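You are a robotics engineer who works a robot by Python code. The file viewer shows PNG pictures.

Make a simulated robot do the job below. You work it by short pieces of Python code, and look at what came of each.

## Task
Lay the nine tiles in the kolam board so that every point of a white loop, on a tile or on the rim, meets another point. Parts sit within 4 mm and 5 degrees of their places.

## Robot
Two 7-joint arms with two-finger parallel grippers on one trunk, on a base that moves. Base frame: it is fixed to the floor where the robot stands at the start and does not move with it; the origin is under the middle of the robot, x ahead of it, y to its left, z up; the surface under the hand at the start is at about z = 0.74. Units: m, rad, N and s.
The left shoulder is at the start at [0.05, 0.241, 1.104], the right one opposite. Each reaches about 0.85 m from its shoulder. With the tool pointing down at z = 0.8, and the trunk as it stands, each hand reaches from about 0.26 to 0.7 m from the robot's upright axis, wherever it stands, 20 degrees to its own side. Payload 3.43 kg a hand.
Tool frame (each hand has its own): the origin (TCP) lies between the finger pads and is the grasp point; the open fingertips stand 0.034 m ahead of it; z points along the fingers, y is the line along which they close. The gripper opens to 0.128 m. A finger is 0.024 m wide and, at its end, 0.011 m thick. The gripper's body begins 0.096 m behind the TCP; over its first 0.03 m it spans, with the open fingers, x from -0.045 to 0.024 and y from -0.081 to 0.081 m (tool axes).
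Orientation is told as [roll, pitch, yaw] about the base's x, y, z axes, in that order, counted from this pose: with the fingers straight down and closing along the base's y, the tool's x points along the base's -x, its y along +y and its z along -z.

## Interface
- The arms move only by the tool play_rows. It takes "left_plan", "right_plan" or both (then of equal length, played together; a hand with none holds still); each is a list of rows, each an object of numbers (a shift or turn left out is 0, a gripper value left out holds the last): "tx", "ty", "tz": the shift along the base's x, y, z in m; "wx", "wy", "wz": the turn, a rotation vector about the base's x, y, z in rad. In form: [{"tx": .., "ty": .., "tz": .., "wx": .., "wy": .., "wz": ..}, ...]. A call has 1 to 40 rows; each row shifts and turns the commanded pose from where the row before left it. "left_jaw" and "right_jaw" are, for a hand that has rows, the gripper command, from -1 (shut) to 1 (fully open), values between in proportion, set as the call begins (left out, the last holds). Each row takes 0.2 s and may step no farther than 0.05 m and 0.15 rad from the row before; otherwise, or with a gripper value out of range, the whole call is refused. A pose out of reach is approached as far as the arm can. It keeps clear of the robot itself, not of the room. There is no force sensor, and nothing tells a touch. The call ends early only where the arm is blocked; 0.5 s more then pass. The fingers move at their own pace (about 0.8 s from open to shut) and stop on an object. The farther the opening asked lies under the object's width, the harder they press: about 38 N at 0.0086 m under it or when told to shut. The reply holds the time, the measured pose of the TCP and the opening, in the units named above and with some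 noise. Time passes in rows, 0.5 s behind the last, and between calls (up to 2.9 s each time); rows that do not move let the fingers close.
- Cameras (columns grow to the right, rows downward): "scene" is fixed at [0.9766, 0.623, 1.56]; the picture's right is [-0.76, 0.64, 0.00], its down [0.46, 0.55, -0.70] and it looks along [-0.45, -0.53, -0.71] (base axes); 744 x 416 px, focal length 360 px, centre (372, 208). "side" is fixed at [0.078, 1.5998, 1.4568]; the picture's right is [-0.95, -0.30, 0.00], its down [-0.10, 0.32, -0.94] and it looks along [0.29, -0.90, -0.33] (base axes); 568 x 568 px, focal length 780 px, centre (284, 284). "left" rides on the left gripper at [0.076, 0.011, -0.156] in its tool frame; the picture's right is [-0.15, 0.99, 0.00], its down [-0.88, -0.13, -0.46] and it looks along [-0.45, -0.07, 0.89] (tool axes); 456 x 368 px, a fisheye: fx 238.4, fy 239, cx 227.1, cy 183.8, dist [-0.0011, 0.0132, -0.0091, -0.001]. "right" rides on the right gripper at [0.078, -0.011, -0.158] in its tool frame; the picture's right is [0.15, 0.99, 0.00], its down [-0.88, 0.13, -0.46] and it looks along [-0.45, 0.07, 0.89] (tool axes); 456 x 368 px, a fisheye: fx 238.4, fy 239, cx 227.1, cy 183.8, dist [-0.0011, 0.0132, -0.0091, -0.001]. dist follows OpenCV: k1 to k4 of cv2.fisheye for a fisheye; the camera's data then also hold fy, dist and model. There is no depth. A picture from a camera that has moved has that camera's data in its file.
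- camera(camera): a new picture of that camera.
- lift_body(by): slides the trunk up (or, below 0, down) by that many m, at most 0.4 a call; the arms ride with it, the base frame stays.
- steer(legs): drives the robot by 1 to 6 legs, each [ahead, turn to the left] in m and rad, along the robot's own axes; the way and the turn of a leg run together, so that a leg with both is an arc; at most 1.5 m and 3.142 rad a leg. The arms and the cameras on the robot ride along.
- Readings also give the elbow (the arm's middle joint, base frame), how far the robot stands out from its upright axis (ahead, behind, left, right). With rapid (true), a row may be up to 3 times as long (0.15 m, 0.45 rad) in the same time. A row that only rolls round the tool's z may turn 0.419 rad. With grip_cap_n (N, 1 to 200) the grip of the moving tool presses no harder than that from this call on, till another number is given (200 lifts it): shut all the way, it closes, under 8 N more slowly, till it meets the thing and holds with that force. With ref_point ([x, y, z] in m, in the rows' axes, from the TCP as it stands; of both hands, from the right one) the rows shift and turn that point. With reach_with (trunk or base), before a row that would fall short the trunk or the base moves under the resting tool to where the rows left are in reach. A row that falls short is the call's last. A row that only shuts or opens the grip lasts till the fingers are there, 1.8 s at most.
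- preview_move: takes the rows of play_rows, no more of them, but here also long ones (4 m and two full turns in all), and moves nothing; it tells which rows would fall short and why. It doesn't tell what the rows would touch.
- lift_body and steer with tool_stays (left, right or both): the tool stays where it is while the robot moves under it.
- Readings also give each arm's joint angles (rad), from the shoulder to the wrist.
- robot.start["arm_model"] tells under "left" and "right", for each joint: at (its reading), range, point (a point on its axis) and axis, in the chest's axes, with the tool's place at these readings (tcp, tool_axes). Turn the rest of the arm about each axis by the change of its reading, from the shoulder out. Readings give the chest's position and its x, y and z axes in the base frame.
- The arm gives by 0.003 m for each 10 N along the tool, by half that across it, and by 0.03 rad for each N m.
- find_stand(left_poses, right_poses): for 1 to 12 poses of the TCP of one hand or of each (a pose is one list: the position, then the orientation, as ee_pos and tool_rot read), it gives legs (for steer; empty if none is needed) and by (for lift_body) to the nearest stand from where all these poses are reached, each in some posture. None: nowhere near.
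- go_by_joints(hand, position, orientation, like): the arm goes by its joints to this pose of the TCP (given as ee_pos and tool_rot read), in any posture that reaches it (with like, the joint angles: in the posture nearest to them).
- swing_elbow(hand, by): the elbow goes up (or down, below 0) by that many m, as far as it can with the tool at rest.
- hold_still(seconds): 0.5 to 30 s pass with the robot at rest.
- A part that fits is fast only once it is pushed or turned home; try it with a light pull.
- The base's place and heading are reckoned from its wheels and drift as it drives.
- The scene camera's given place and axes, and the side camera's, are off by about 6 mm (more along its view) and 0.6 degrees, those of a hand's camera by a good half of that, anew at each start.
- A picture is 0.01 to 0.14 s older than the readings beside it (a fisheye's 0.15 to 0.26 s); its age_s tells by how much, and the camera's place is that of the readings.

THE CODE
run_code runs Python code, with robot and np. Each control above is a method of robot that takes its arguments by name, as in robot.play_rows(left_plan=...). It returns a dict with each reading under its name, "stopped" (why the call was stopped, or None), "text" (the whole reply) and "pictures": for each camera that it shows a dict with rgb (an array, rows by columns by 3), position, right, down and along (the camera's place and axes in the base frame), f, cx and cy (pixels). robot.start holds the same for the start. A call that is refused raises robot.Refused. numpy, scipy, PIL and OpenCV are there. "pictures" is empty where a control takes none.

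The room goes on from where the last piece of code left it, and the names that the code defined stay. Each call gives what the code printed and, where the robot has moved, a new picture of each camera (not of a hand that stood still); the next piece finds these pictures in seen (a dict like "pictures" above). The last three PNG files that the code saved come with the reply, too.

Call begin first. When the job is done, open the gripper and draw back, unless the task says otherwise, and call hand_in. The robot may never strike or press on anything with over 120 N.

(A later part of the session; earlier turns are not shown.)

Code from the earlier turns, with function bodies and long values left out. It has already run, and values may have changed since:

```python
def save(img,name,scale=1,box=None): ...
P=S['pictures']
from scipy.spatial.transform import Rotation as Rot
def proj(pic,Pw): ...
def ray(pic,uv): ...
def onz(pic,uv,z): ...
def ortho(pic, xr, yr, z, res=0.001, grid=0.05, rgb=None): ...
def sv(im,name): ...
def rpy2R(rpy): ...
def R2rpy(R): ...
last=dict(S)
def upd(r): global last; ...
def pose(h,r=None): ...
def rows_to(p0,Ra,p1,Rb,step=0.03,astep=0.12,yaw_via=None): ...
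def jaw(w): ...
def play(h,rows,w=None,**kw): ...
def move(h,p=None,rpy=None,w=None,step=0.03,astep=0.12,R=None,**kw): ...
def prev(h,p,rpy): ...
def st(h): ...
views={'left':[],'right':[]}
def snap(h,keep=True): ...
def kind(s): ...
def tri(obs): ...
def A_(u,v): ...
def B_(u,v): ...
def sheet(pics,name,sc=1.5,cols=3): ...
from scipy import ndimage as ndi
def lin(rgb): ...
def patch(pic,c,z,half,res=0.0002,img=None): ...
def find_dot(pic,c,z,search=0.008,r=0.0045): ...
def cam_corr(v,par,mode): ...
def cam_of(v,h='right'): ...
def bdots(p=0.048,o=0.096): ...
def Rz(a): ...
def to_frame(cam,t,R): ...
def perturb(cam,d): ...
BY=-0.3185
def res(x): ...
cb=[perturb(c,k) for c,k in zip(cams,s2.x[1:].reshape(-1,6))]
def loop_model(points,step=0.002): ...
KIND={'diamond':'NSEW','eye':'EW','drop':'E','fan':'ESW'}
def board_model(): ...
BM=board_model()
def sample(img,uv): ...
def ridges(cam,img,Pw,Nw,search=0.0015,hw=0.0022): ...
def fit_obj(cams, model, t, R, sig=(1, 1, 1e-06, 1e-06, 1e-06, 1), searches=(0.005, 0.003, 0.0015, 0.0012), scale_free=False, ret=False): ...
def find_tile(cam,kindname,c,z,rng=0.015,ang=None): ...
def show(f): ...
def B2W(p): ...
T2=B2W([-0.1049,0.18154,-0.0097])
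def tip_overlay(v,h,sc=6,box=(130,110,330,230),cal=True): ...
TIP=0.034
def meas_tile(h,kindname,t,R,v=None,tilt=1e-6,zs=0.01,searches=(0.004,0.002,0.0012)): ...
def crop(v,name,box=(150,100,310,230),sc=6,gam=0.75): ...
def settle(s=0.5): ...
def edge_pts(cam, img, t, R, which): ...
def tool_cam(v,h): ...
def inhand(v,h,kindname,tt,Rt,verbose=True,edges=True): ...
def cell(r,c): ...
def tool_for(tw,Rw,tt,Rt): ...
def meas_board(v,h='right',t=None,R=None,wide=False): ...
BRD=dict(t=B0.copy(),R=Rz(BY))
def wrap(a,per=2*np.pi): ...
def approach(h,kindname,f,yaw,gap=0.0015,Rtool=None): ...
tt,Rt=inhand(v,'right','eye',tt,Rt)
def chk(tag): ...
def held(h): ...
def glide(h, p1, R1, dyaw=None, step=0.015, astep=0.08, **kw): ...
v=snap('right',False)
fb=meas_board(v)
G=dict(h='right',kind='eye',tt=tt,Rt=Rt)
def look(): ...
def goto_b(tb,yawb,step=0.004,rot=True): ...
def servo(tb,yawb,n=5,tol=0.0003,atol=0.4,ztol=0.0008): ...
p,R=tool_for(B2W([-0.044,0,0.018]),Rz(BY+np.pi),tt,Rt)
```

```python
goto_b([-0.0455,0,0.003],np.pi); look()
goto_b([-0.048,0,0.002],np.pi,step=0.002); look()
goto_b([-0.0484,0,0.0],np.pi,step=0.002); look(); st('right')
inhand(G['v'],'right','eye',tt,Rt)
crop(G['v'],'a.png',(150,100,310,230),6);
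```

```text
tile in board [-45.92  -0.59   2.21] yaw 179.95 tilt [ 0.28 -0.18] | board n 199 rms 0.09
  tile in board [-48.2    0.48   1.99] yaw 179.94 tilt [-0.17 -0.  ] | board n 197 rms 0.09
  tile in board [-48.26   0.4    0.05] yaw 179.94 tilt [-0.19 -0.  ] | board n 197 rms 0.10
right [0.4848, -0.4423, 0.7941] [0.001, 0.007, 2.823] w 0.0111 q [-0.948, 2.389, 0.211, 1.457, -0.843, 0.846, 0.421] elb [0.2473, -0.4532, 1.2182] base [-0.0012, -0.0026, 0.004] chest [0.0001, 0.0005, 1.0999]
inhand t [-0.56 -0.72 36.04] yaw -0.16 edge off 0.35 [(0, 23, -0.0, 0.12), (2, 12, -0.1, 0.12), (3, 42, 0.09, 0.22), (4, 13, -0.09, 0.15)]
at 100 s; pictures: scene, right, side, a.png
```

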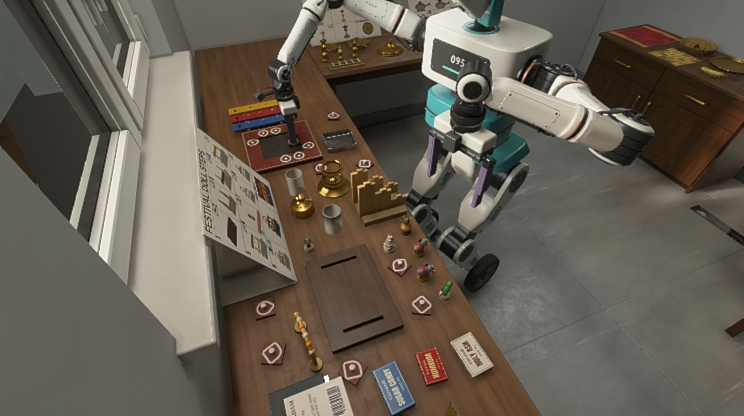

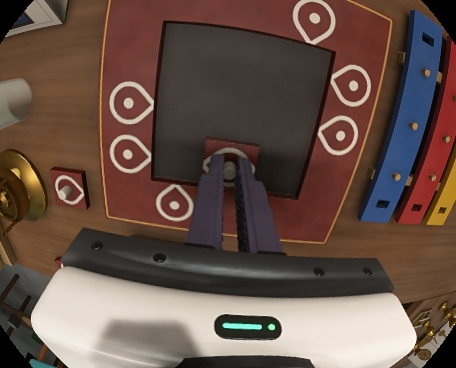

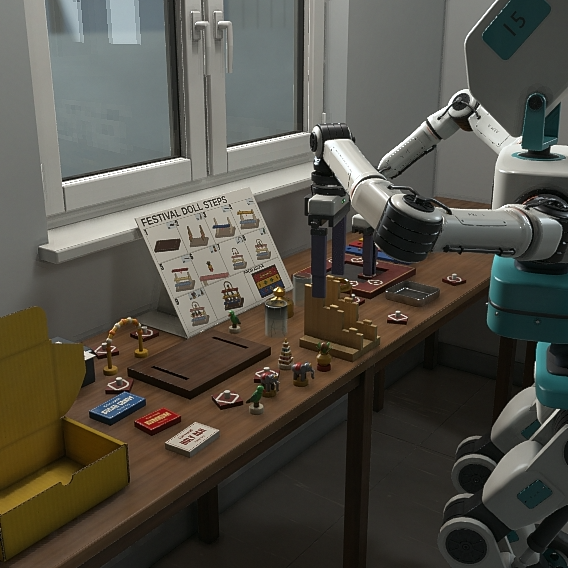

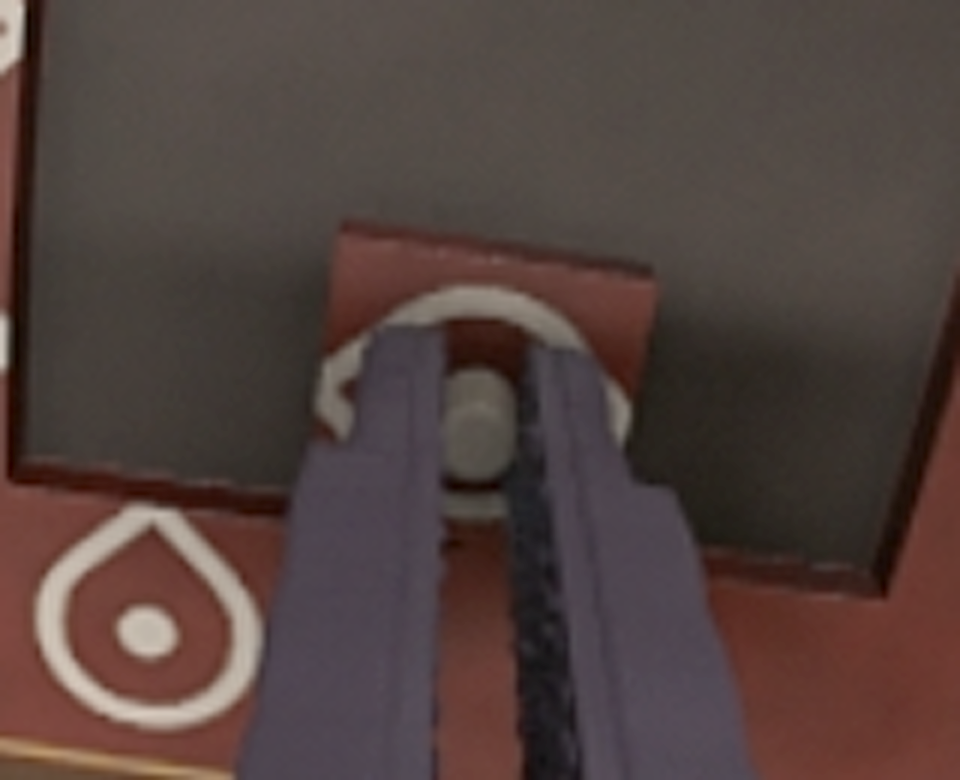

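```python
def release(h,w=0.028,up=0.05):
    play(h,[{}]*5,w=w); p,R=pose(h)
    move(h,p+[0,0,0.016],step=0.006); move(h,p+[0,0,up],step=0.02); settle()
SOL={(0,0):('drop',0.0),(0,1):('eye',0.0),(0,2):('diamond',0.0),(1,0):('fan',0.0),(1,1):('eye',0.0),(1,2):('fan',np.pi),(2,0):('diamond',0.0),(2,1):('eye',0.0),(2,2):('drop',np.pi)}
placed={}
def survey(h,cells,name='a.png',v=None):
    v=v or snap(h,False); fb=meas_board(v,h); cbd=to_frame(cam_of(v,h),fb['t'],fb['R']); print('board',show(fb))
    for rc in cells:
        k,a=SOL[rc]; f=fit_obj([cbd],loop_model(KIND[k]),cell(*rc),Rz(a),sig=(1,1,0.003,1e-6,1e-6,1),searches=(0.003,0.0015,0.0012))
        g=fit_obj([cbd],loop_model(KIND[k]),cell(*rc),Rz(a),sig=(1,1,1e-6,1e-6,1e-6,1),searches=(0.003,0.0015,0.0012))
        if g is None or f is None: print(rc,'not seen'); continue
        print(rc,k,'off',np.round((g['t']-cell(*rc))[:2]*1000,2),'yaw %.2f'%np.degrees(wrap(g['yaw']-a)),'z(free) %.2f'%(f['t'][2]*1000),'n %d/%d rms %.2f'%(g['n'],g['N'],g['rms']))
        if g['n']>0.6*g['N']: placed[rc]=g
    if name: sv(ortho(cbd,(-0.125,0.125),(-0.125,0.125),0,0.0003,grid=0),name)
    return cbd
release('right',up=0.06); play('right',[{}]*4,w=0.06); settle()
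survey('right',[(2,1)]); st('right')
```

```text
board t=[ 529.54 -456.87  758.38] yaw=-18.37deg tilt=[-0.08  0.46] n=184/210 rms=0.10mm
(2, 1) eye off [-0.22  0.72] yaw -0.16 z(free) 0.54 n 50/50 rms 0.08
right [0.485, -0.4414, 0.8537] [-0.003, -0.003, 2.822] w 0.06 q [-0.81, 2.354, 0.243, 1.47, -0.869, 1.011, 0.431] elb [0.2263, -0.4537, 1.2352] base [-0.0012, -0.0026, 0.004] chest [-0.0, 0.0, 1.0988]
at 106 s; pictures: scene, right, side, a.png
```

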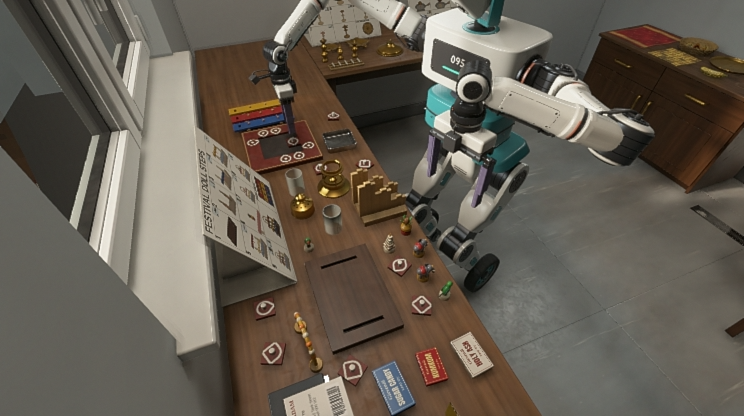

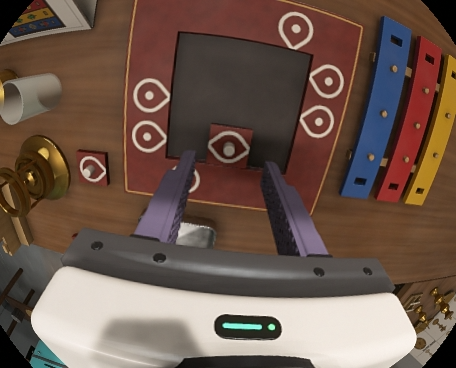

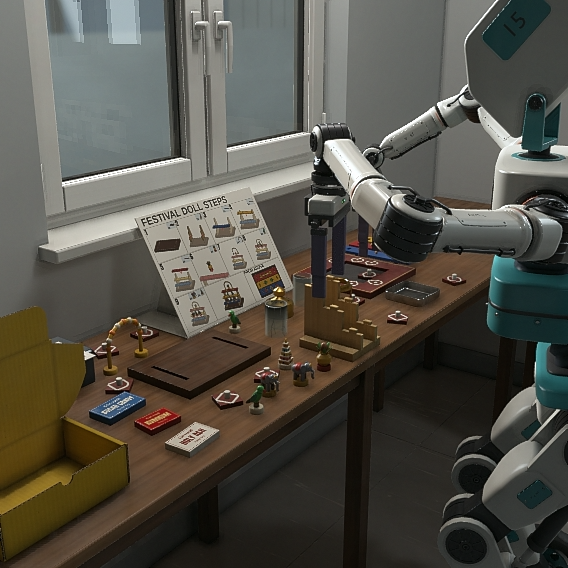

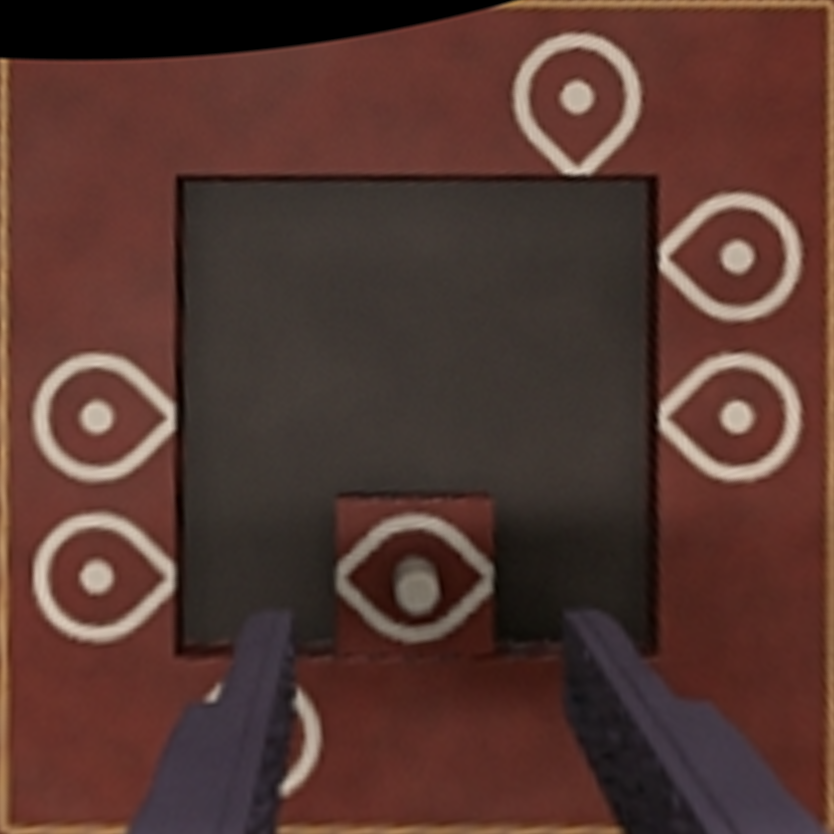

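```python
v=snap('right',False); cbd=survey('right',[(2,1)],None,v)
def edge_at(cam,p0,n,tg,ls,gam):
    s=np.arange(-0.003,0.00301,0.0001); img=(cam['rgb'].astype(np.float32)/255)**gam
    Pw=np.array(p0)+ls[:,None,None]*np.array(tg)+s[None,:,None]*np.array(n)
    im=sample(img,proj(cam,Pw)).mean(0); out=[]
    for q in (im[:,0],im[:,0]-im[:,1]):
        a=q[:6].mean(); b=q[-6:].mean(); k=(q-b)/(a-b); j=np.argmax(k<0.5); out.append(s[j-1]+0.0001*(k[j-1]-0.5)/(k[j-1]-k[j]))
    return np.array(out)*1000
t=placed[(2,1)]['t']; ls=np.r_[np.arange(0.011,0.021,0.0005)]
for gam in (1,2.2):
    a=edge_at(cbd,t+[0,0.0235,0],[0,1,0],[1,0,0],ls,gam); b=edge_at(cbd,t+[0,-0.0235,0],[0,-1,0],[1,0,0],ls,gam)
    print(gam,'tile W,E half',23.5+a,23.5+b)
    c=edge_at(cbd,[0.0725,0,0],[-1,0,0],[0,1,0],np.arange(-0.02,0.06,0.001),gam); print('   pocket N',72.5-c)
    for i,(p0,n,tg,ls2) in ((10,([-0.0725,0,0],[1,0,0],[0,1,0],np.arange(-0.06,0.02,0.001))),(8,([0,0.0725,0],[0,-1,0],[1,0,0],np.arange(0.02,0.06,0.001))),(3,([0,0.0725,0],[0,-1,0],[1,0,0],np.arange(0.02,0.06,0.001))),(6,([0.0725,0,0],[-1,0,0],[0,1,0],np.arange(-0.02,0.06,0.001)))):
        print('   pocket',i,72.5-edge_at(cb[i],p0,n,tg,ls2,gam))
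```

```text
board t=[ 529.54 -456.88  758.38] yaw=-18.37deg tilt=[-0.09  0.45] n=184/210 rms=0.10mm
(2, 1) eye off [-0.22  0.72] yaw -0.16 z(free) 0.54 n 50/50 rms 0.08
1 tile W,E half [23.46952506 23.5673562 ] [23.53120027 23.65500932]
   pocket N [72.95614068 72.31106888]
   pocket 10 [72.04411321 72.28900713]
   pocket 8 [72.88137806 72.59479287]
   pocket 3 [72.88968362 72.09721373]
   pocket 6 [72.85670757 72.17119194]
2.2 tile W,E half [23.23871147 23.2322921 ] [23.3324042 23.3060076]
   pocket N [73.01297766 72.91233709]
   pocket 10 [72.16310582 72.33202974]
   pocket 8 [73.05968736 72.98635164]
   pocket 3 [73.04588338 72.84162886]
   pocket 6 [72.95367888 72.81963924]
at 106 s; pictures: none, as the robot has not moved
```

```python
# lamp top ring height and other nearby things
print('lamp ring',tri([(cam_of(views['right'][0]),(1290/3,331/3)),(P['scene'],(180+486/3.2,70+308/3.2))]))
def yaw_of(h):
    return R2rpy(pose(h)[1])[2]
def go(h,p,yaw_total=None,R=None,**kw):
    # yaw_total: relative turn about z
    p0,Ra=pose(h)
    R1=R if R is not None else rpy2R([0,0,R2rpy(Ra)[2]+(yaw_total or 0)])
    t=glide(h,p,R1,dyaw=yaw_total,preview=True,**kw)
    if 'every row' not in t: raise RuntimeError(t)
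    return glide(h,p,R1,dyaw=yaw_total,**kw)
go('right',[0.47,-0.36,0.90],wrap(-1.88-yaw_of('right')),step=0.04,astep=0.14,w=0.03); st('right')
go('right',[T2[0],T2[1],0.86],0,step=0.03); settle(); st('right')
f=meas_tile('right','drop',T2,Rz(BY)); print(show(f))
```

```text
lamp ring (array([ 0.49781004, -0.15362678,  0.82663706]), [array([ 1.7, -3.4]), array([-1.7,  0.6])])
right [0.4695, -0.3605, 0.8992] [0.011, 0.001, -1.878] w 0.0299 q [-0.747, 2.297, 0.497, 1.686, -1.072, 1.162, -0.812] elb [0.208, -0.465, 1.2405] base [-0.0012, -0.0026, 0.004] chest [-0.0, 0.0, 1.0986]
right [0.4868, -0.2543, 0.8612] [-0.008, 0.005, -1.876] w 0.0299 q [-0.963, 2.519, 0.667, 1.67, -1.065, 1.066, -0.578] elb [0.272, -0.4125, 1.2353] base [-0.0012, -0.0026, 0.004] chest [-0.0, 0.0, 1.0989]
t=[ 486.43 -253.09  748.43] yaw=-17.72deg tilt=[-0. -0.] n=51/51 rms=0.08mm
at 112 s; pictures: scene, right, side
```

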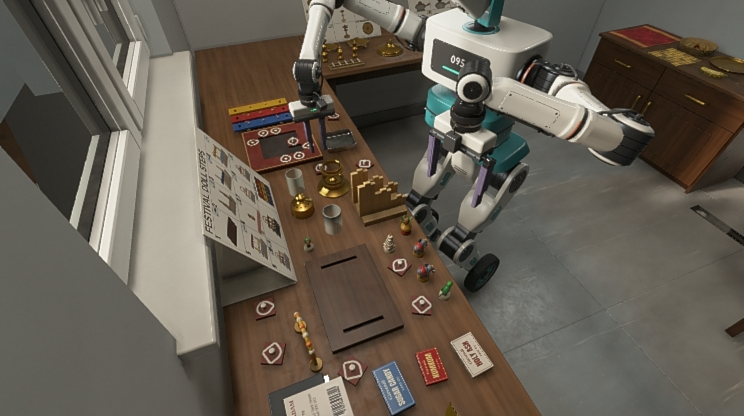

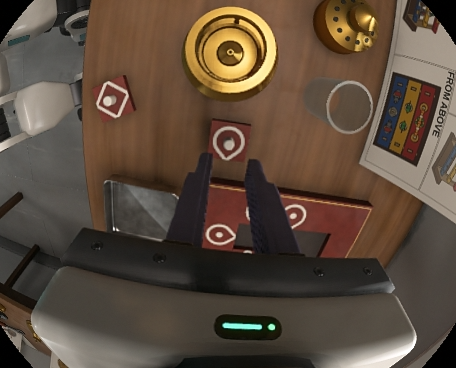

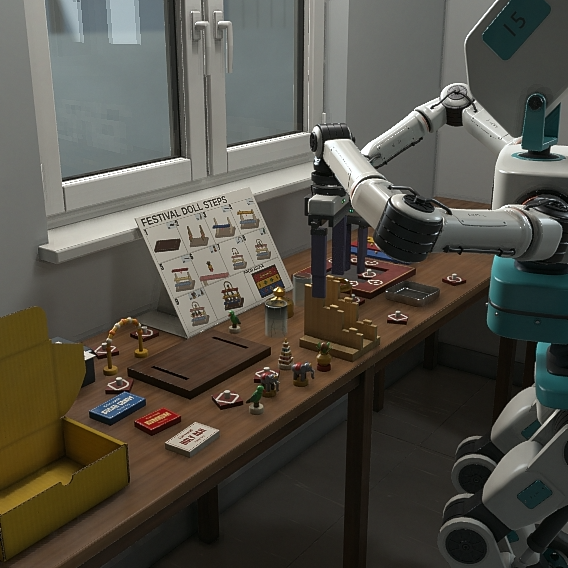

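```python
def grasp(h,kindname,f,name='a.png'):
    play(h,[{}]*8,w=0.0,grip_cap_n=20); settle(); held(h)
    p,R=pose(h); tt=np.array([f['tt'][0],-0.0004 if h=='right' else 0.0,R[:,2]@(f['t']-p)]); Rt=R.T@f['R0']
    v=snap(h,False); tt,Rt=inhand(v,h,kindname,tt,Rt)
    G.update(h=h,kind=kindname,tt=tt,Rt=Rt)
    move(h,p+[0,0,0.004],step=0.002); settle(1.5); held(h)
    v2=snap(h,False); inhand(v2,h,kindname,tt,Rt); st(h)
    sv(np.hstack([crop(v,None,(180,115,280,210),7),crop(v2,None,(180,115,280,210),7)]),name)
f=approach('right','drop',f,f['yaw']-np.pi/2); st('right')
assert abs(f['tt'][0])<0.003 and abs(f['tt'][1])<0.002 and f['tt'][2]<0.0368
grasp('right','drop',f)
```

```text
t=[ 486.02 -253.75  748.77] yaw=-17.96deg tilt=[0. 0.] n=45/51 rms=0.06mm [-0.3 -1.  63. ]
t=[ 486.15 -253.59  748.57] yaw=-17.69deg tilt=[-0.  0.] n=36/51 rms=0.12mm [-0.3  0.7 40.3]
t=[ 485.85 -252.85  748.25] yaw=-17.86deg tilt=[-0. -0.] n=34/51 rms=0.10mm [-0.7 -0.5 36. ]
right [0.4864, -0.2522, 0.7843] [0.004, -0.002, -1.882] w 0.0299 q [-1.112, 2.573, 0.609, 1.651, -1.148, 0.892, -0.517] elb [0.2956, -0.3968, 1.2021] base [-0.0012, -0.0026, 0.004] chest [-0.0, 0.0, 1.0989]
inhand t [-0.24 -0.7  36.15] yaw 90.09 edge off 0.27 [(0, 26, -0.03, 0.15), (1, 1, 0.17, 0.0), (2, 43, -0.0, 0.15), (3, 12, -0.01, 0.14)]
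inhand t [-0.25 -0.65 36.15] yaw 90.02 edge off 0.28 [(0, 25, -0.01, 0.07), (1, 1, 0.09, 0.0), (2, 43, 0.0, 0.14), (3, 12, -0.03, 0.11)]
right [0.4867, -0.2541, 0.7886] [0.002, 0.0, -1.884] w 0.0113 q [-1.114, 2.552, 0.634, 1.655, -1.162, 0.918, -0.515] elb [0.2963, -0.4064, 1.1986] base [-0.0012, -0.0026, 0.004] chest [0.0001, 0.0013, 1.0979]
at 122 s; pictures: scene, right, side, a.png
```

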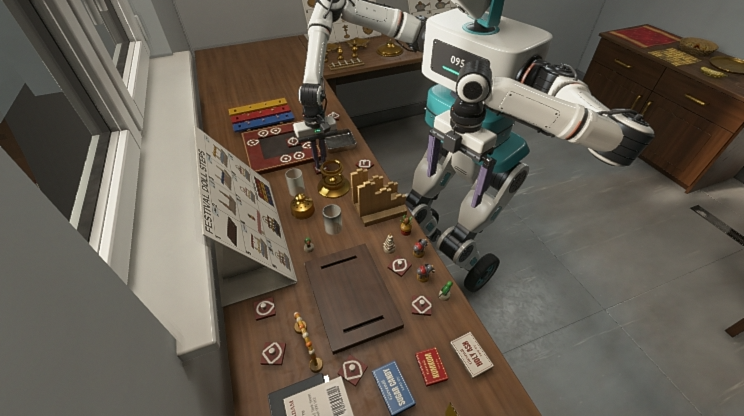

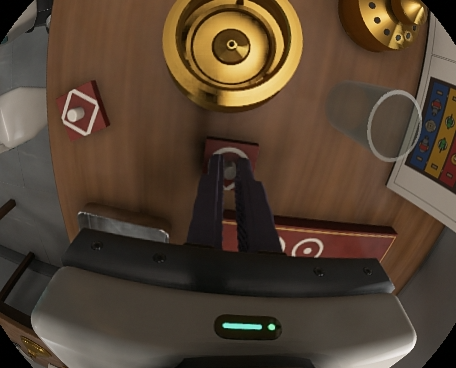

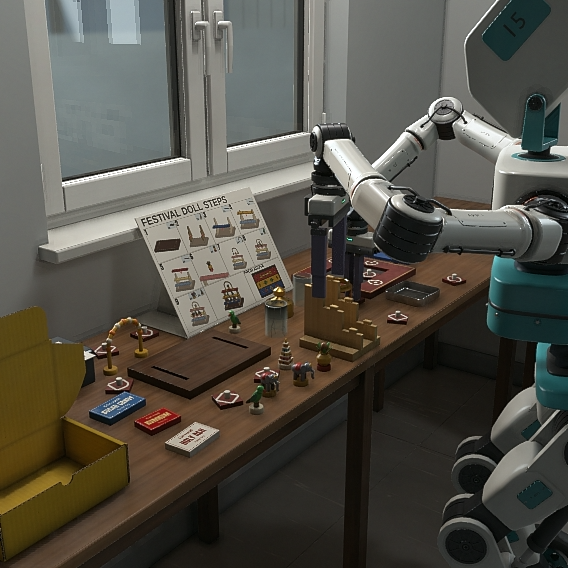

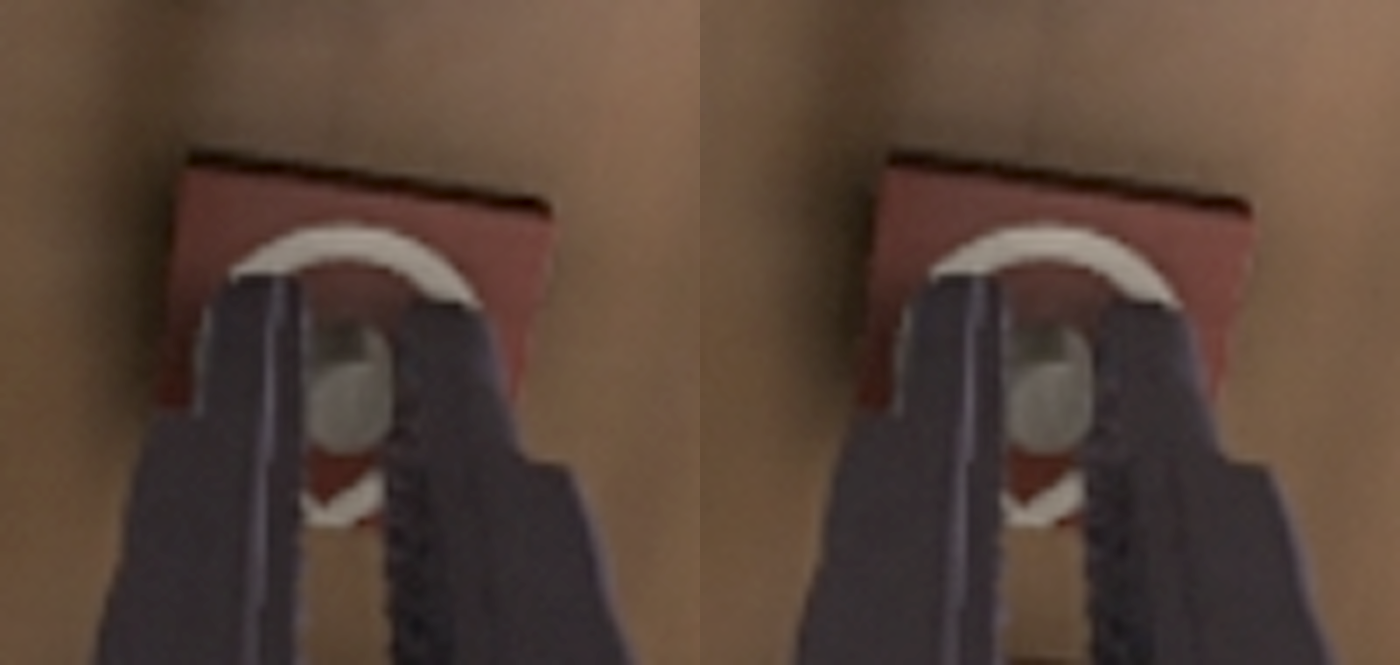

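```python
def tool_at_board(tb,yawb): return tool_for(BRD['t']+BRD['R']@np.asarray(tb,float),BRD['R']@Rz(yawb),G['tt'],G['Rt'])
def goto_b(tb,yawb,step=0.004,gain=1.0):
    fb=G['fb']; h=G['h']; tb=np.asarray(tb,float); e=tb-G['tb']
    e=np.where(np.abs(e)<0.0012,e*0.6,e)*gain
    rv=Rot.from_matrix(Rz(yawb)@G['Rb'].T).as_rotvec(); rv=np.where(np.abs(rv)<0.006,0,rv*0.8)
    p,R=tool_for(fb['t']+fb['R']@(G['tb']+e),fb['R']@Rot.from_rotvec(rv).as_matrix()@G['Rb'],G['tt'],G['Rt'])
    return move(h,p,R=R,step=step,astep=0.05)
p,R=pose('right')
go('right',[p[0],p[1],0.822],0,step=0.008); held('right')
p,R=tool_at_board([-0.005,0.0,0.028],0); go('right',p,R=R,step=0.025); held('right')
p,R=tool_at_board([-0.02,-0.047,0.028],np.pi); go('right',p,-np.pi,R=R,step=0.02,astep=0.14); st('right')
look(); inhand(G['v'],'right',G['kind'],G['tt'],G['Rt'])
goto_b([-0.044,-0.0477,0.014],np.pi,step=0.008); look()
print(servo(np.array([-0.044,-0.0477,0.012]),np.pi,tol=0.0005))
crop(G['v'],'a.png',(110,50,350,250),5);
```

```text
right [0.4943, -0.4947, 0.823] [0.001, 0.004, 1.251] w 0.0113 q [-0.932, 2.386, 0.15, 1.276, -0.7, 0.96, 1.775] elb [0.2428, -0.4531, 1.217] base [-0.0012, -0.0026, 0.004] chest [0.0002, 0.0013, 1.0979]
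  tile in board [-20.88 -46.41  28.51] yaw -179.99 tilt [-0.64 -0.04] | board n 124 rms 0.10
inhand t [-0.12 -0.95 36.14] yaw 90.11 edge off 0.26 [(0, 23, -0.1, 0.12), (1, 9, -0.29, 0.16), (2, 37, 0.34, 0.59), (3, 12, -0.15, 0.24)]
  tile in board [-44.31 -48.52  15.69] yaw 180.00 tilt [ 0.3  -0.48] | board n 105 rms 0.08
  tile in board [-44.21 -47.8   12.08] yaw 180.00 tilt [ 0.56 -0.02] | board n 105 rms 0.08
True
at 137 s; pictures: scene, right, side, a.png
```

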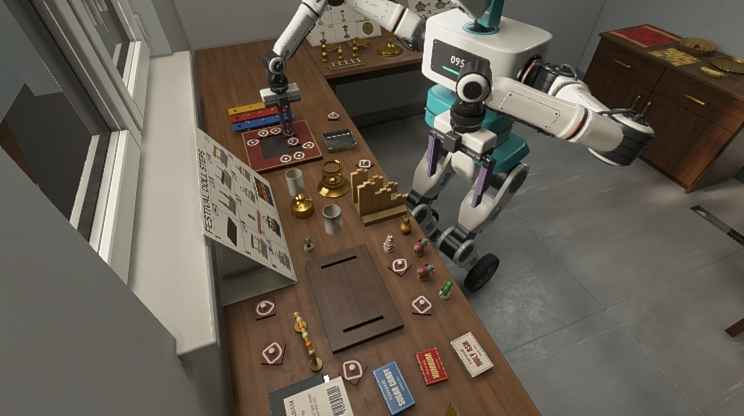

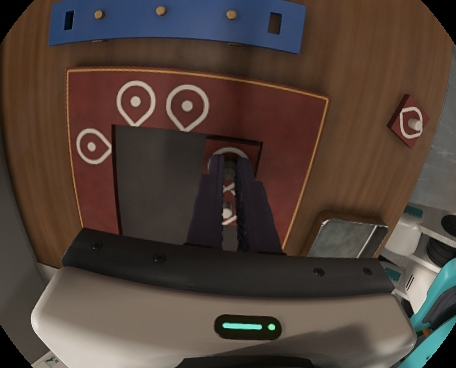

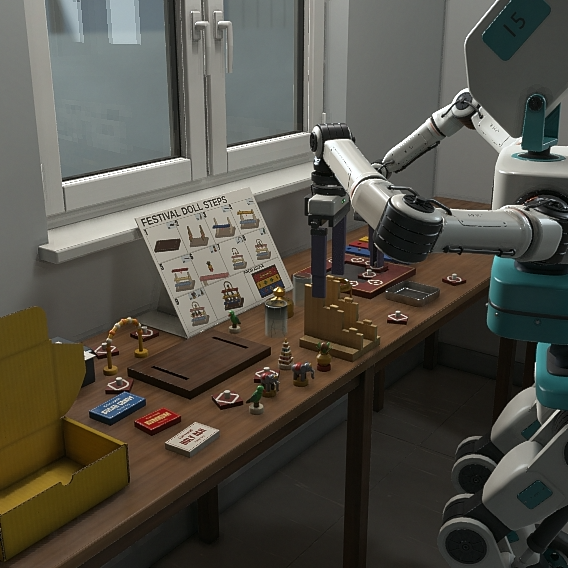

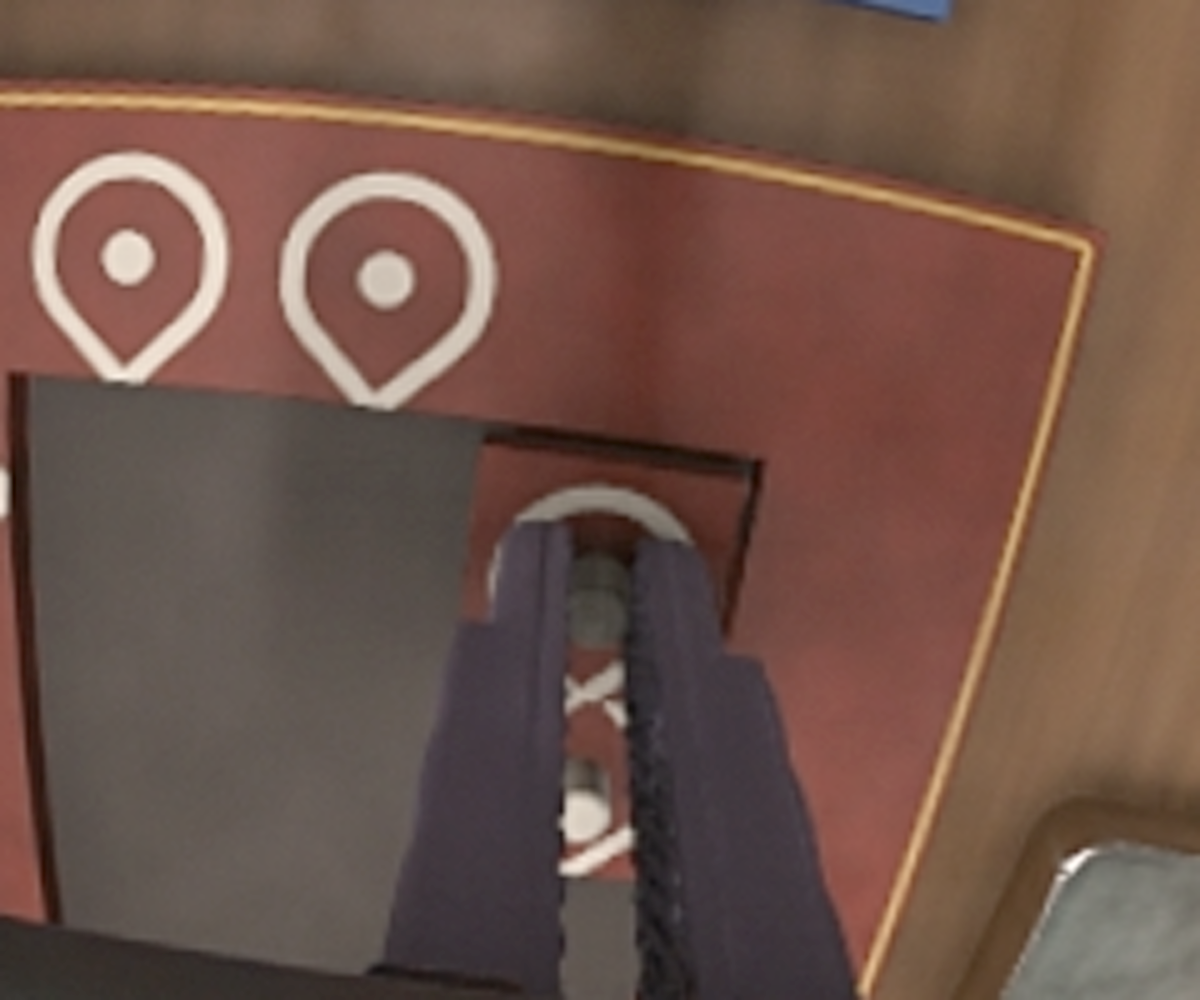

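```python
ridges_white=ridges
GOLD=0.1241
def gold_model():
    Ps=[];Ns=[]
    for k in range(4):
        a=k*np.pi/2; n=np.array([np.cos(a),np.sin(a),0]); t=np.array([-np.sin(a),np.cos(a),0])
        for l in np.arange(-0.116,0.1161,0.004): Ps.append(GOLD*n+l*t); Ns.append(n)
    return np.array(Ps),np.array(Ns)
def ridges_gold(cam,img,Pw,Nw,search):
    s=np.arange(-search-0.004,search+0.00401,0.0002); uv=proj(cam,Pw[:,None]+s[None,:,None]*Nw[:,None]); im=sample(img,uv)
    q=im[...,0]+im[...,1]; g=-ndi.gaussian_filter1d(q,4.5,axis=1,order=2,mode='nearest'); g2=np.where(np.abs(s)<=search,g,-1e9)
    j=np.argmax(g2,1); ok=np.zeros(len(Pw),bool); off=np.zeros(len(Pw))
    for i,k in enumerate(j):
        if uv[i].min()<2 or uv[i,:,0].max()>453 or uv[i,:,1].max()>365: continue
        c=im[i,k]; inner=im[i,max(k-17,0)]
        if not(g[i,k]>0.6 and g[i,k]>=g[i,k-1] and g[i,k]>=g[i,k+1] and c[0]>1.35*c[2] and c[1]>inner[1]+25 and inner[0]>1.35*inner[1]): continue
        off[i]=s[k]+0.0002*0.5*(g[i,k-1]-g[i,k+1])/(g[i,k-1]-2*g[i,k]+g[i,k+1]-1e-9); ok[i]=True
    return ok,off
GM=gold_model()
for i in (0,3,4,8,10):
    f_=fit_obj([cb[i]],BM,[0,0,0],np.eye(3),sig=(.003,.003,.003,.01,.01,.01)); c_=to_frame(cb[i],f_['t'],f_['R'])
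    ok,off=ridges_gold(c_,c_['rgb'].astype(np.float32),GM[0],GM[1],0.002); side=np.arange(len(ok))//(len(ok)//4)
    print(i,[(int((ok&(side==k)).sum()),round(float(np.median(off[ok&(side==k)]))*1000,2) if (ok&(side==k)).any() else None) for k in range(4)])
NB=len(BM[0]); BM2=(np.vstack([BM[0],GM[0]]),np.vstack([BM[1],GM[1]]))
def ridges(cam,img,Pw,Nw,search=0.0015,hw=0.0022):
    if len(Pw)==len(BM2[0]):
        a,b=ridges_white(cam,img,Pw[:NB],Nw[:NB],search); c,d=ridges_gold(cam,img,Pw[NB:],Nw[NB:],min(search,0.003))
        return np.r_[a,c],np.r_[b,d]
    return ridges_white(cam,img,Pw,Nw,search,hw)
def meas_board(v,h='right',t=None,R=None):
    t=BRD['t'] if t is None else t; R=BRD['R'] if R is None else R
    return fit_obj([cam_of(v,h)],BM2,t,R,sig=(.01,.01,.004,.008,.008,.03),searches=(0.005,0.003,0.0015,0.0012))
look()
```

```text
0 [(51, 0.37), (48, 0.19), (59, 0.22), (39, 0.17)]
3 [(47, 0.12), (58, 0.18), (47, 0.31), (55, 0.46)]
4 [(59, 0.16), (53, 0.06), (54, 0.43), (49, 0.34)]
8 [(50, 0.18), (43, 0.38), (48, 0.25), (45, 0.48)]
10 [(55, 0.26), (47, 0.23), (59, 0.27), (44, 0.22)]
  tile in board [-44.11 -47.31  10.17] yaw 179.94 tilt [-0.02  0.38] | board n 252 rms 0.17
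at 137 s; pictures: scene, side
```

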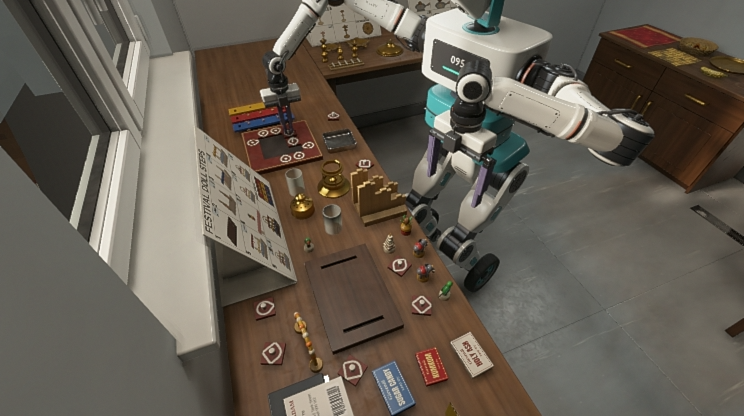

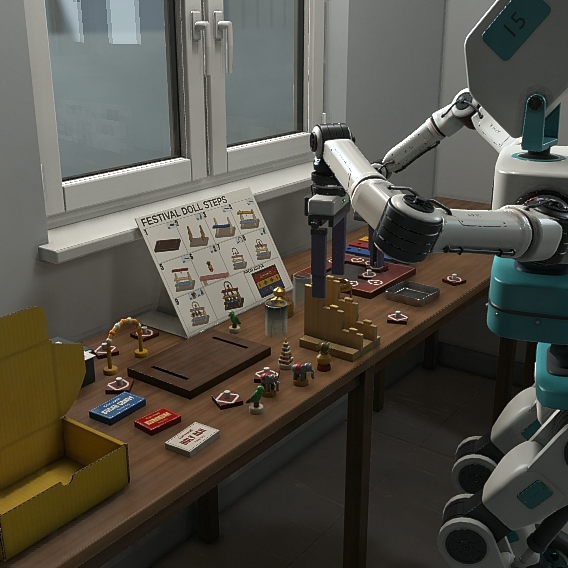

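```python
GOLD=0.12437; GM=gold_model(); BM2=(np.vstack([BM[0],GM[0]]),np.vstack([BM[1],GM[1]]))
look(); st('right'); print(show(G['fb']))
print(servo(np.array([-0.044,-0.0477,0.0115]),np.pi,tol=0.0005,ztol=0.0015))
goto_b([-0.044,-0.0477,0.006],np.pi,step=0.003); look(); inhand(G['v'],'right',G['kind'],G['tt'],G['Rt'])
assert G['tb'][2]<0.0075
goto_b([-0.046,-0.048,0.002],np.pi,step=0.003); look()
goto_b([-0.0488,-0.0488,0.0015],np.pi,step=0.002); look(); st('right')
crop(G['v'],'a.png',(150,100,310,230),6);
```

```text
tile in board [-44.25 -47.55  10.53] yaw 179.95 tilt [-0.06  0.37] | board n 252 rms 0.14
right [0.4719, -0.4885, 0.8046] [0.012, 0.006, 1.25] w 0.0113 q [-0.904, 2.372, 0.099, 1.381, -0.728, 0.888, 1.817] elb [0.242, -0.4567, 1.2244] base [-0.0012, -0.0026, 0.004] chest [0.0001, 0.0013, 1.0979]
t=[ 528.96 -457.21  757.46] yaw=-18.24deg tilt=[ 0.59 -0.23] n=252/446 rms=0.14mm
True
  tile in board [-44.34 -47.71   5.81] yaw 179.96 tilt [-0.02  0.36] | board n 252 rms 0.12
inhand t [-0.18 -0.96 36.14] yaw 90.09 edge off 0.17 [(0, 22, -0.03, 0.1), (1, 12, -0.11, 0.19), (2, 43, 0.04, 0.16), (3, 12, -0.03, 0.15)]
  tile in board [-46.2  -47.07   1.75] yaw 179.95 tilt [-0.21 -0.13] | board n 251 rms 0.11
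  tile in board [-48.73 -48.94   2.21] yaw 179.95 tilt [-0.24 -0.09] | board n 249 rms 0.11
right [0.468, -0.4892, 0.796] [0.009, 0.001, 1.25] w 0.0113 q [-0.908, 2.358, 0.093, 1.4, -0.735, 0.86, 1.817] elb [0.2366, -0.4582, 1.2208] base [-0.0012, -0.0026, 0.004] chest [0.0001, 0.0013, 1.0979]
at 142 s; pictures: scene, right, side, a.png
```

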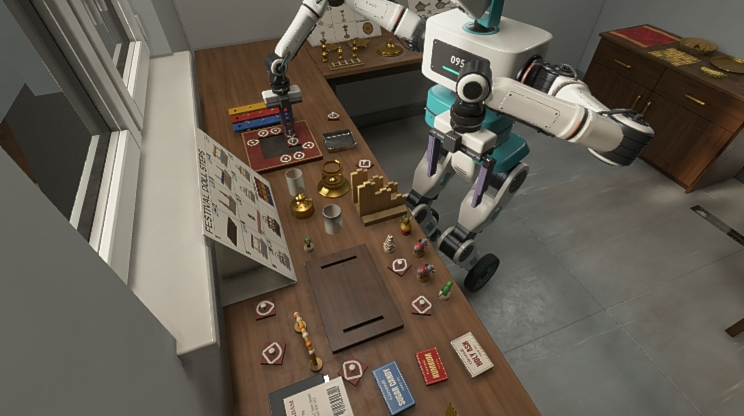

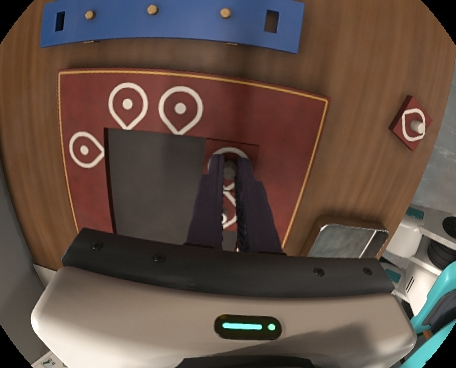

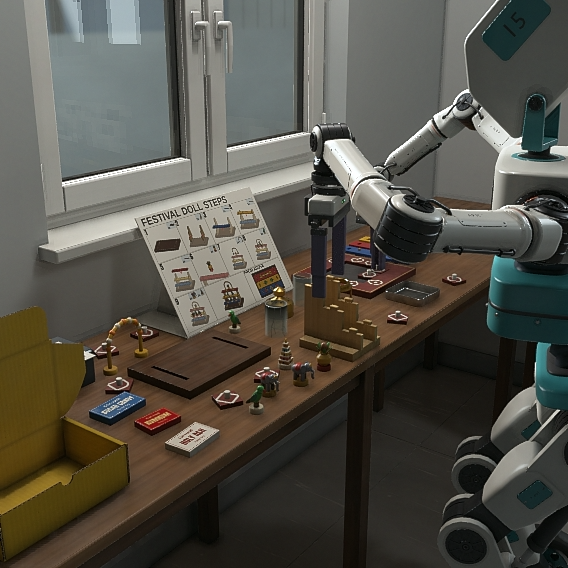

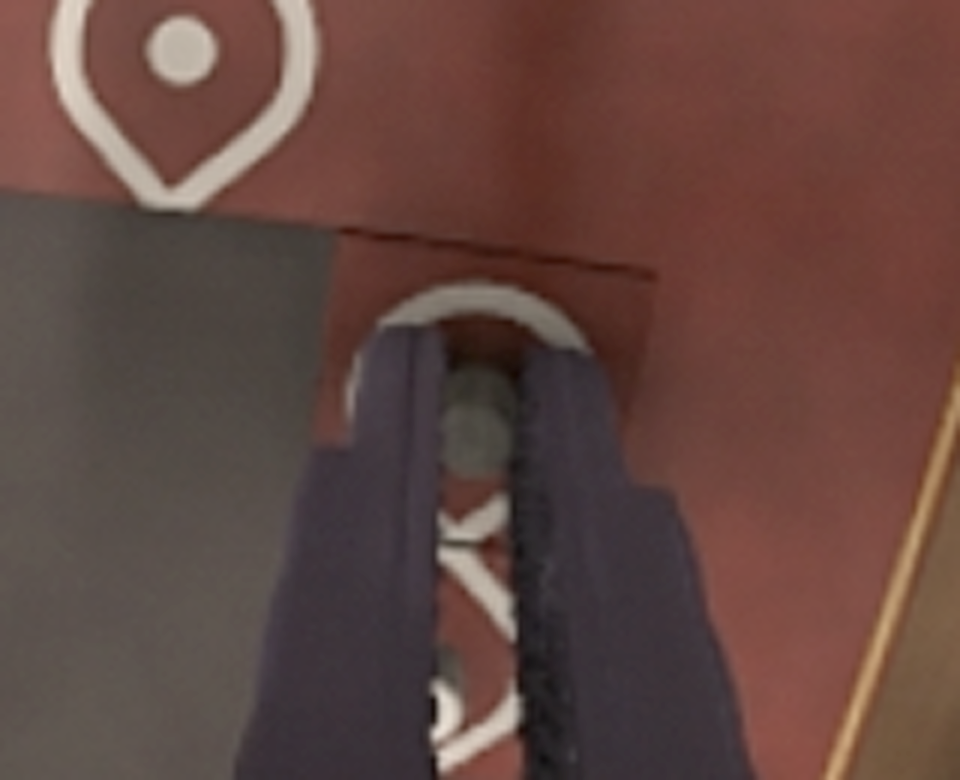

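```python
goto_b([-0.0487,-0.0487,0.0],np.pi,step=0.002); look()
release('right',up=0.06)
go('right',BRD['t']+BRD['R']@np.array([-0.02,0.0,0.10]),np.pi/2,step=0.03,astep=0.14,w=0.07); settle()
survey('right',[(2,1),(2,2)]); st('right')
```

```text
tile in board [-48.74 -48.94   0.44] yaw 179.94 tilt [-0.24 -0.11] | board n 249 rms 0.11
board t=[ 529.81 -458.32  757.63] yaw=-18.24deg tilt=[-0.03  0.68] n=401/446 rms=0.19mm
(2, 1) eye off [-0.19  0.68] yaw -0.11 z(free) 0.03 n 50/50 rms 0.08
(2, 2) drop off [-0.67 -0.67] yaw 0.30 z(free) -0.26 n 30/51 rms 0.12
right [0.511, -0.4518, 0.8565] [0.007, -0.003, 2.823] w 0.0698 q [-0.93, 2.332, 0.408, 1.318, -0.929, 1.117, 0.415] elb [0.2347, -0.4596, 1.2169] base [-0.0012, -0.0026, 0.004] chest [0.0001, 0.0013, 1.0981]
at 151 s; pictures: scene, right, side, a.png
```

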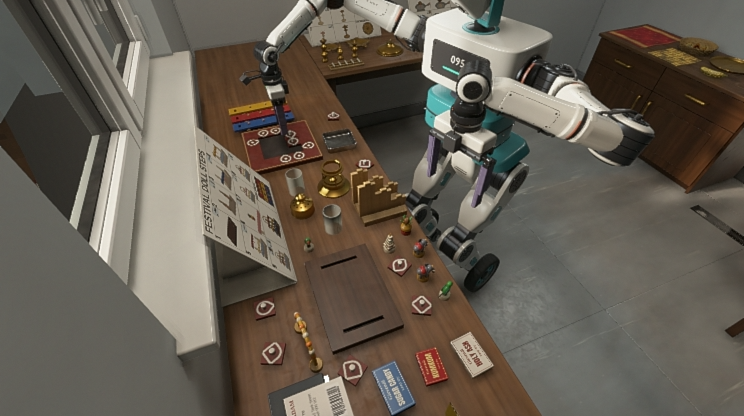

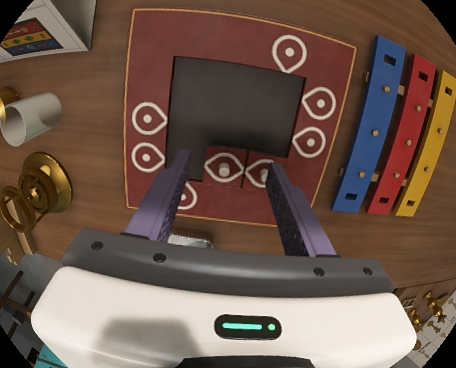

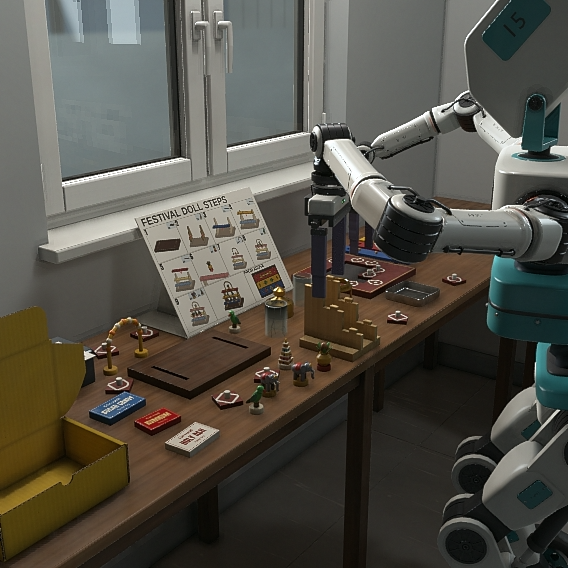

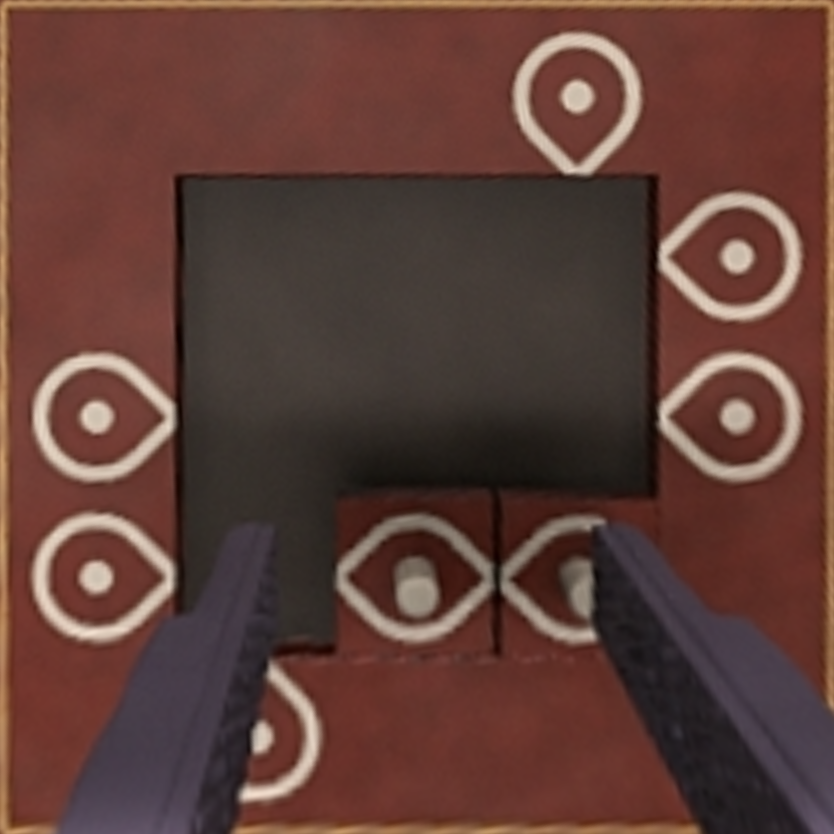

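```python
def empty_look(h):
    settle(); v=snap(h,False); fb=meas_board(v,h); BRD['t']=fb['t'].copy(); BRD['R']=Rz(fb['yaw'])
    tip=v['tp']+v['tR']@np.array([0,-0.0007 if h=='right' else 0,TIP]); tb=fb['R'].T@(tip-fb['t']); print('  tip in board',np.round(tb*1000,2)); return fb,tb
def tip_to(h,fb,tb,target,**kw):
    p,R=pose(h); return move(h,p+fb['R']@(np.array(target)-tb),**kw)
fb,tb=empty_look('right'); tip_to('right',fb,tb,[-0.0483,-0.0007,0.025],w=0.028,step=0.015)
fb,tb=empty_look('right'); tip_to('right',fb,tb,[-0.0483,-0.0007,0.004],step=0.007)
fb,tb=empty_look('right')
if abs(tb[1]+0.0007)>0.0005:
    tip_to('right',fb,tb,[tb[0],-0.0007,0.004]); fb,tb=empty_look('right')
assert abs(tb[1]+0.0007)<0.0008
play('right',[{}]*8,w=0.0,grip_cap_n=10); st('right')
release('right',up=0.06)
survey('right',[(2,1),(2,2)]); st('right')
```

```text
tip in board [-1.973e+01  2.000e-02  6.499e+01]
  tip in board [-48.51  -0.79  24.77]
  tip in board [-47.85  -1.34   4.06]
  tip in board [-47.87  -1.32   4.05]
right [0.4824, -0.4442, 0.7953] [0.003, -0.003, 2.825] w 0.0117 q [-0.99, 2.286, 0.367, 1.447, -1.005, 0.955, 0.492] elb [0.2339, -0.4681, 1.1967] base [-0.0012, -0.0026, 0.004] chest [0.0001, 0.0013, 1.0982]
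board t=[ 529.64 -458.06  758.71] yaw=-18.25deg tilt=[-0.09  0.53] n=365/446 rms=0.15mm
(2, 1) eye off [ 0.13 -0.31] yaw -0.27 z(free) 0.38 n 48/50 rms 0.09
(2, 2) drop off [-0.71 -0.61] yaw -0.37 z(free) 0.37 n 44/51 rms 0.08
right [0.4828, -0.4448, 0.8566] [0.002, -0.003, 2.824] w 0.0278 q [-0.829, 2.278, 0.347, 1.473, -0.984, 1.082, 0.485] elb [0.2142, -0.4717, 1.224] base [-0.0012, -0.0026, 0.004] chest [0.0001, 0.0013, 1.0982]
at 163 s; pictures: scene, right, side, a.png
```

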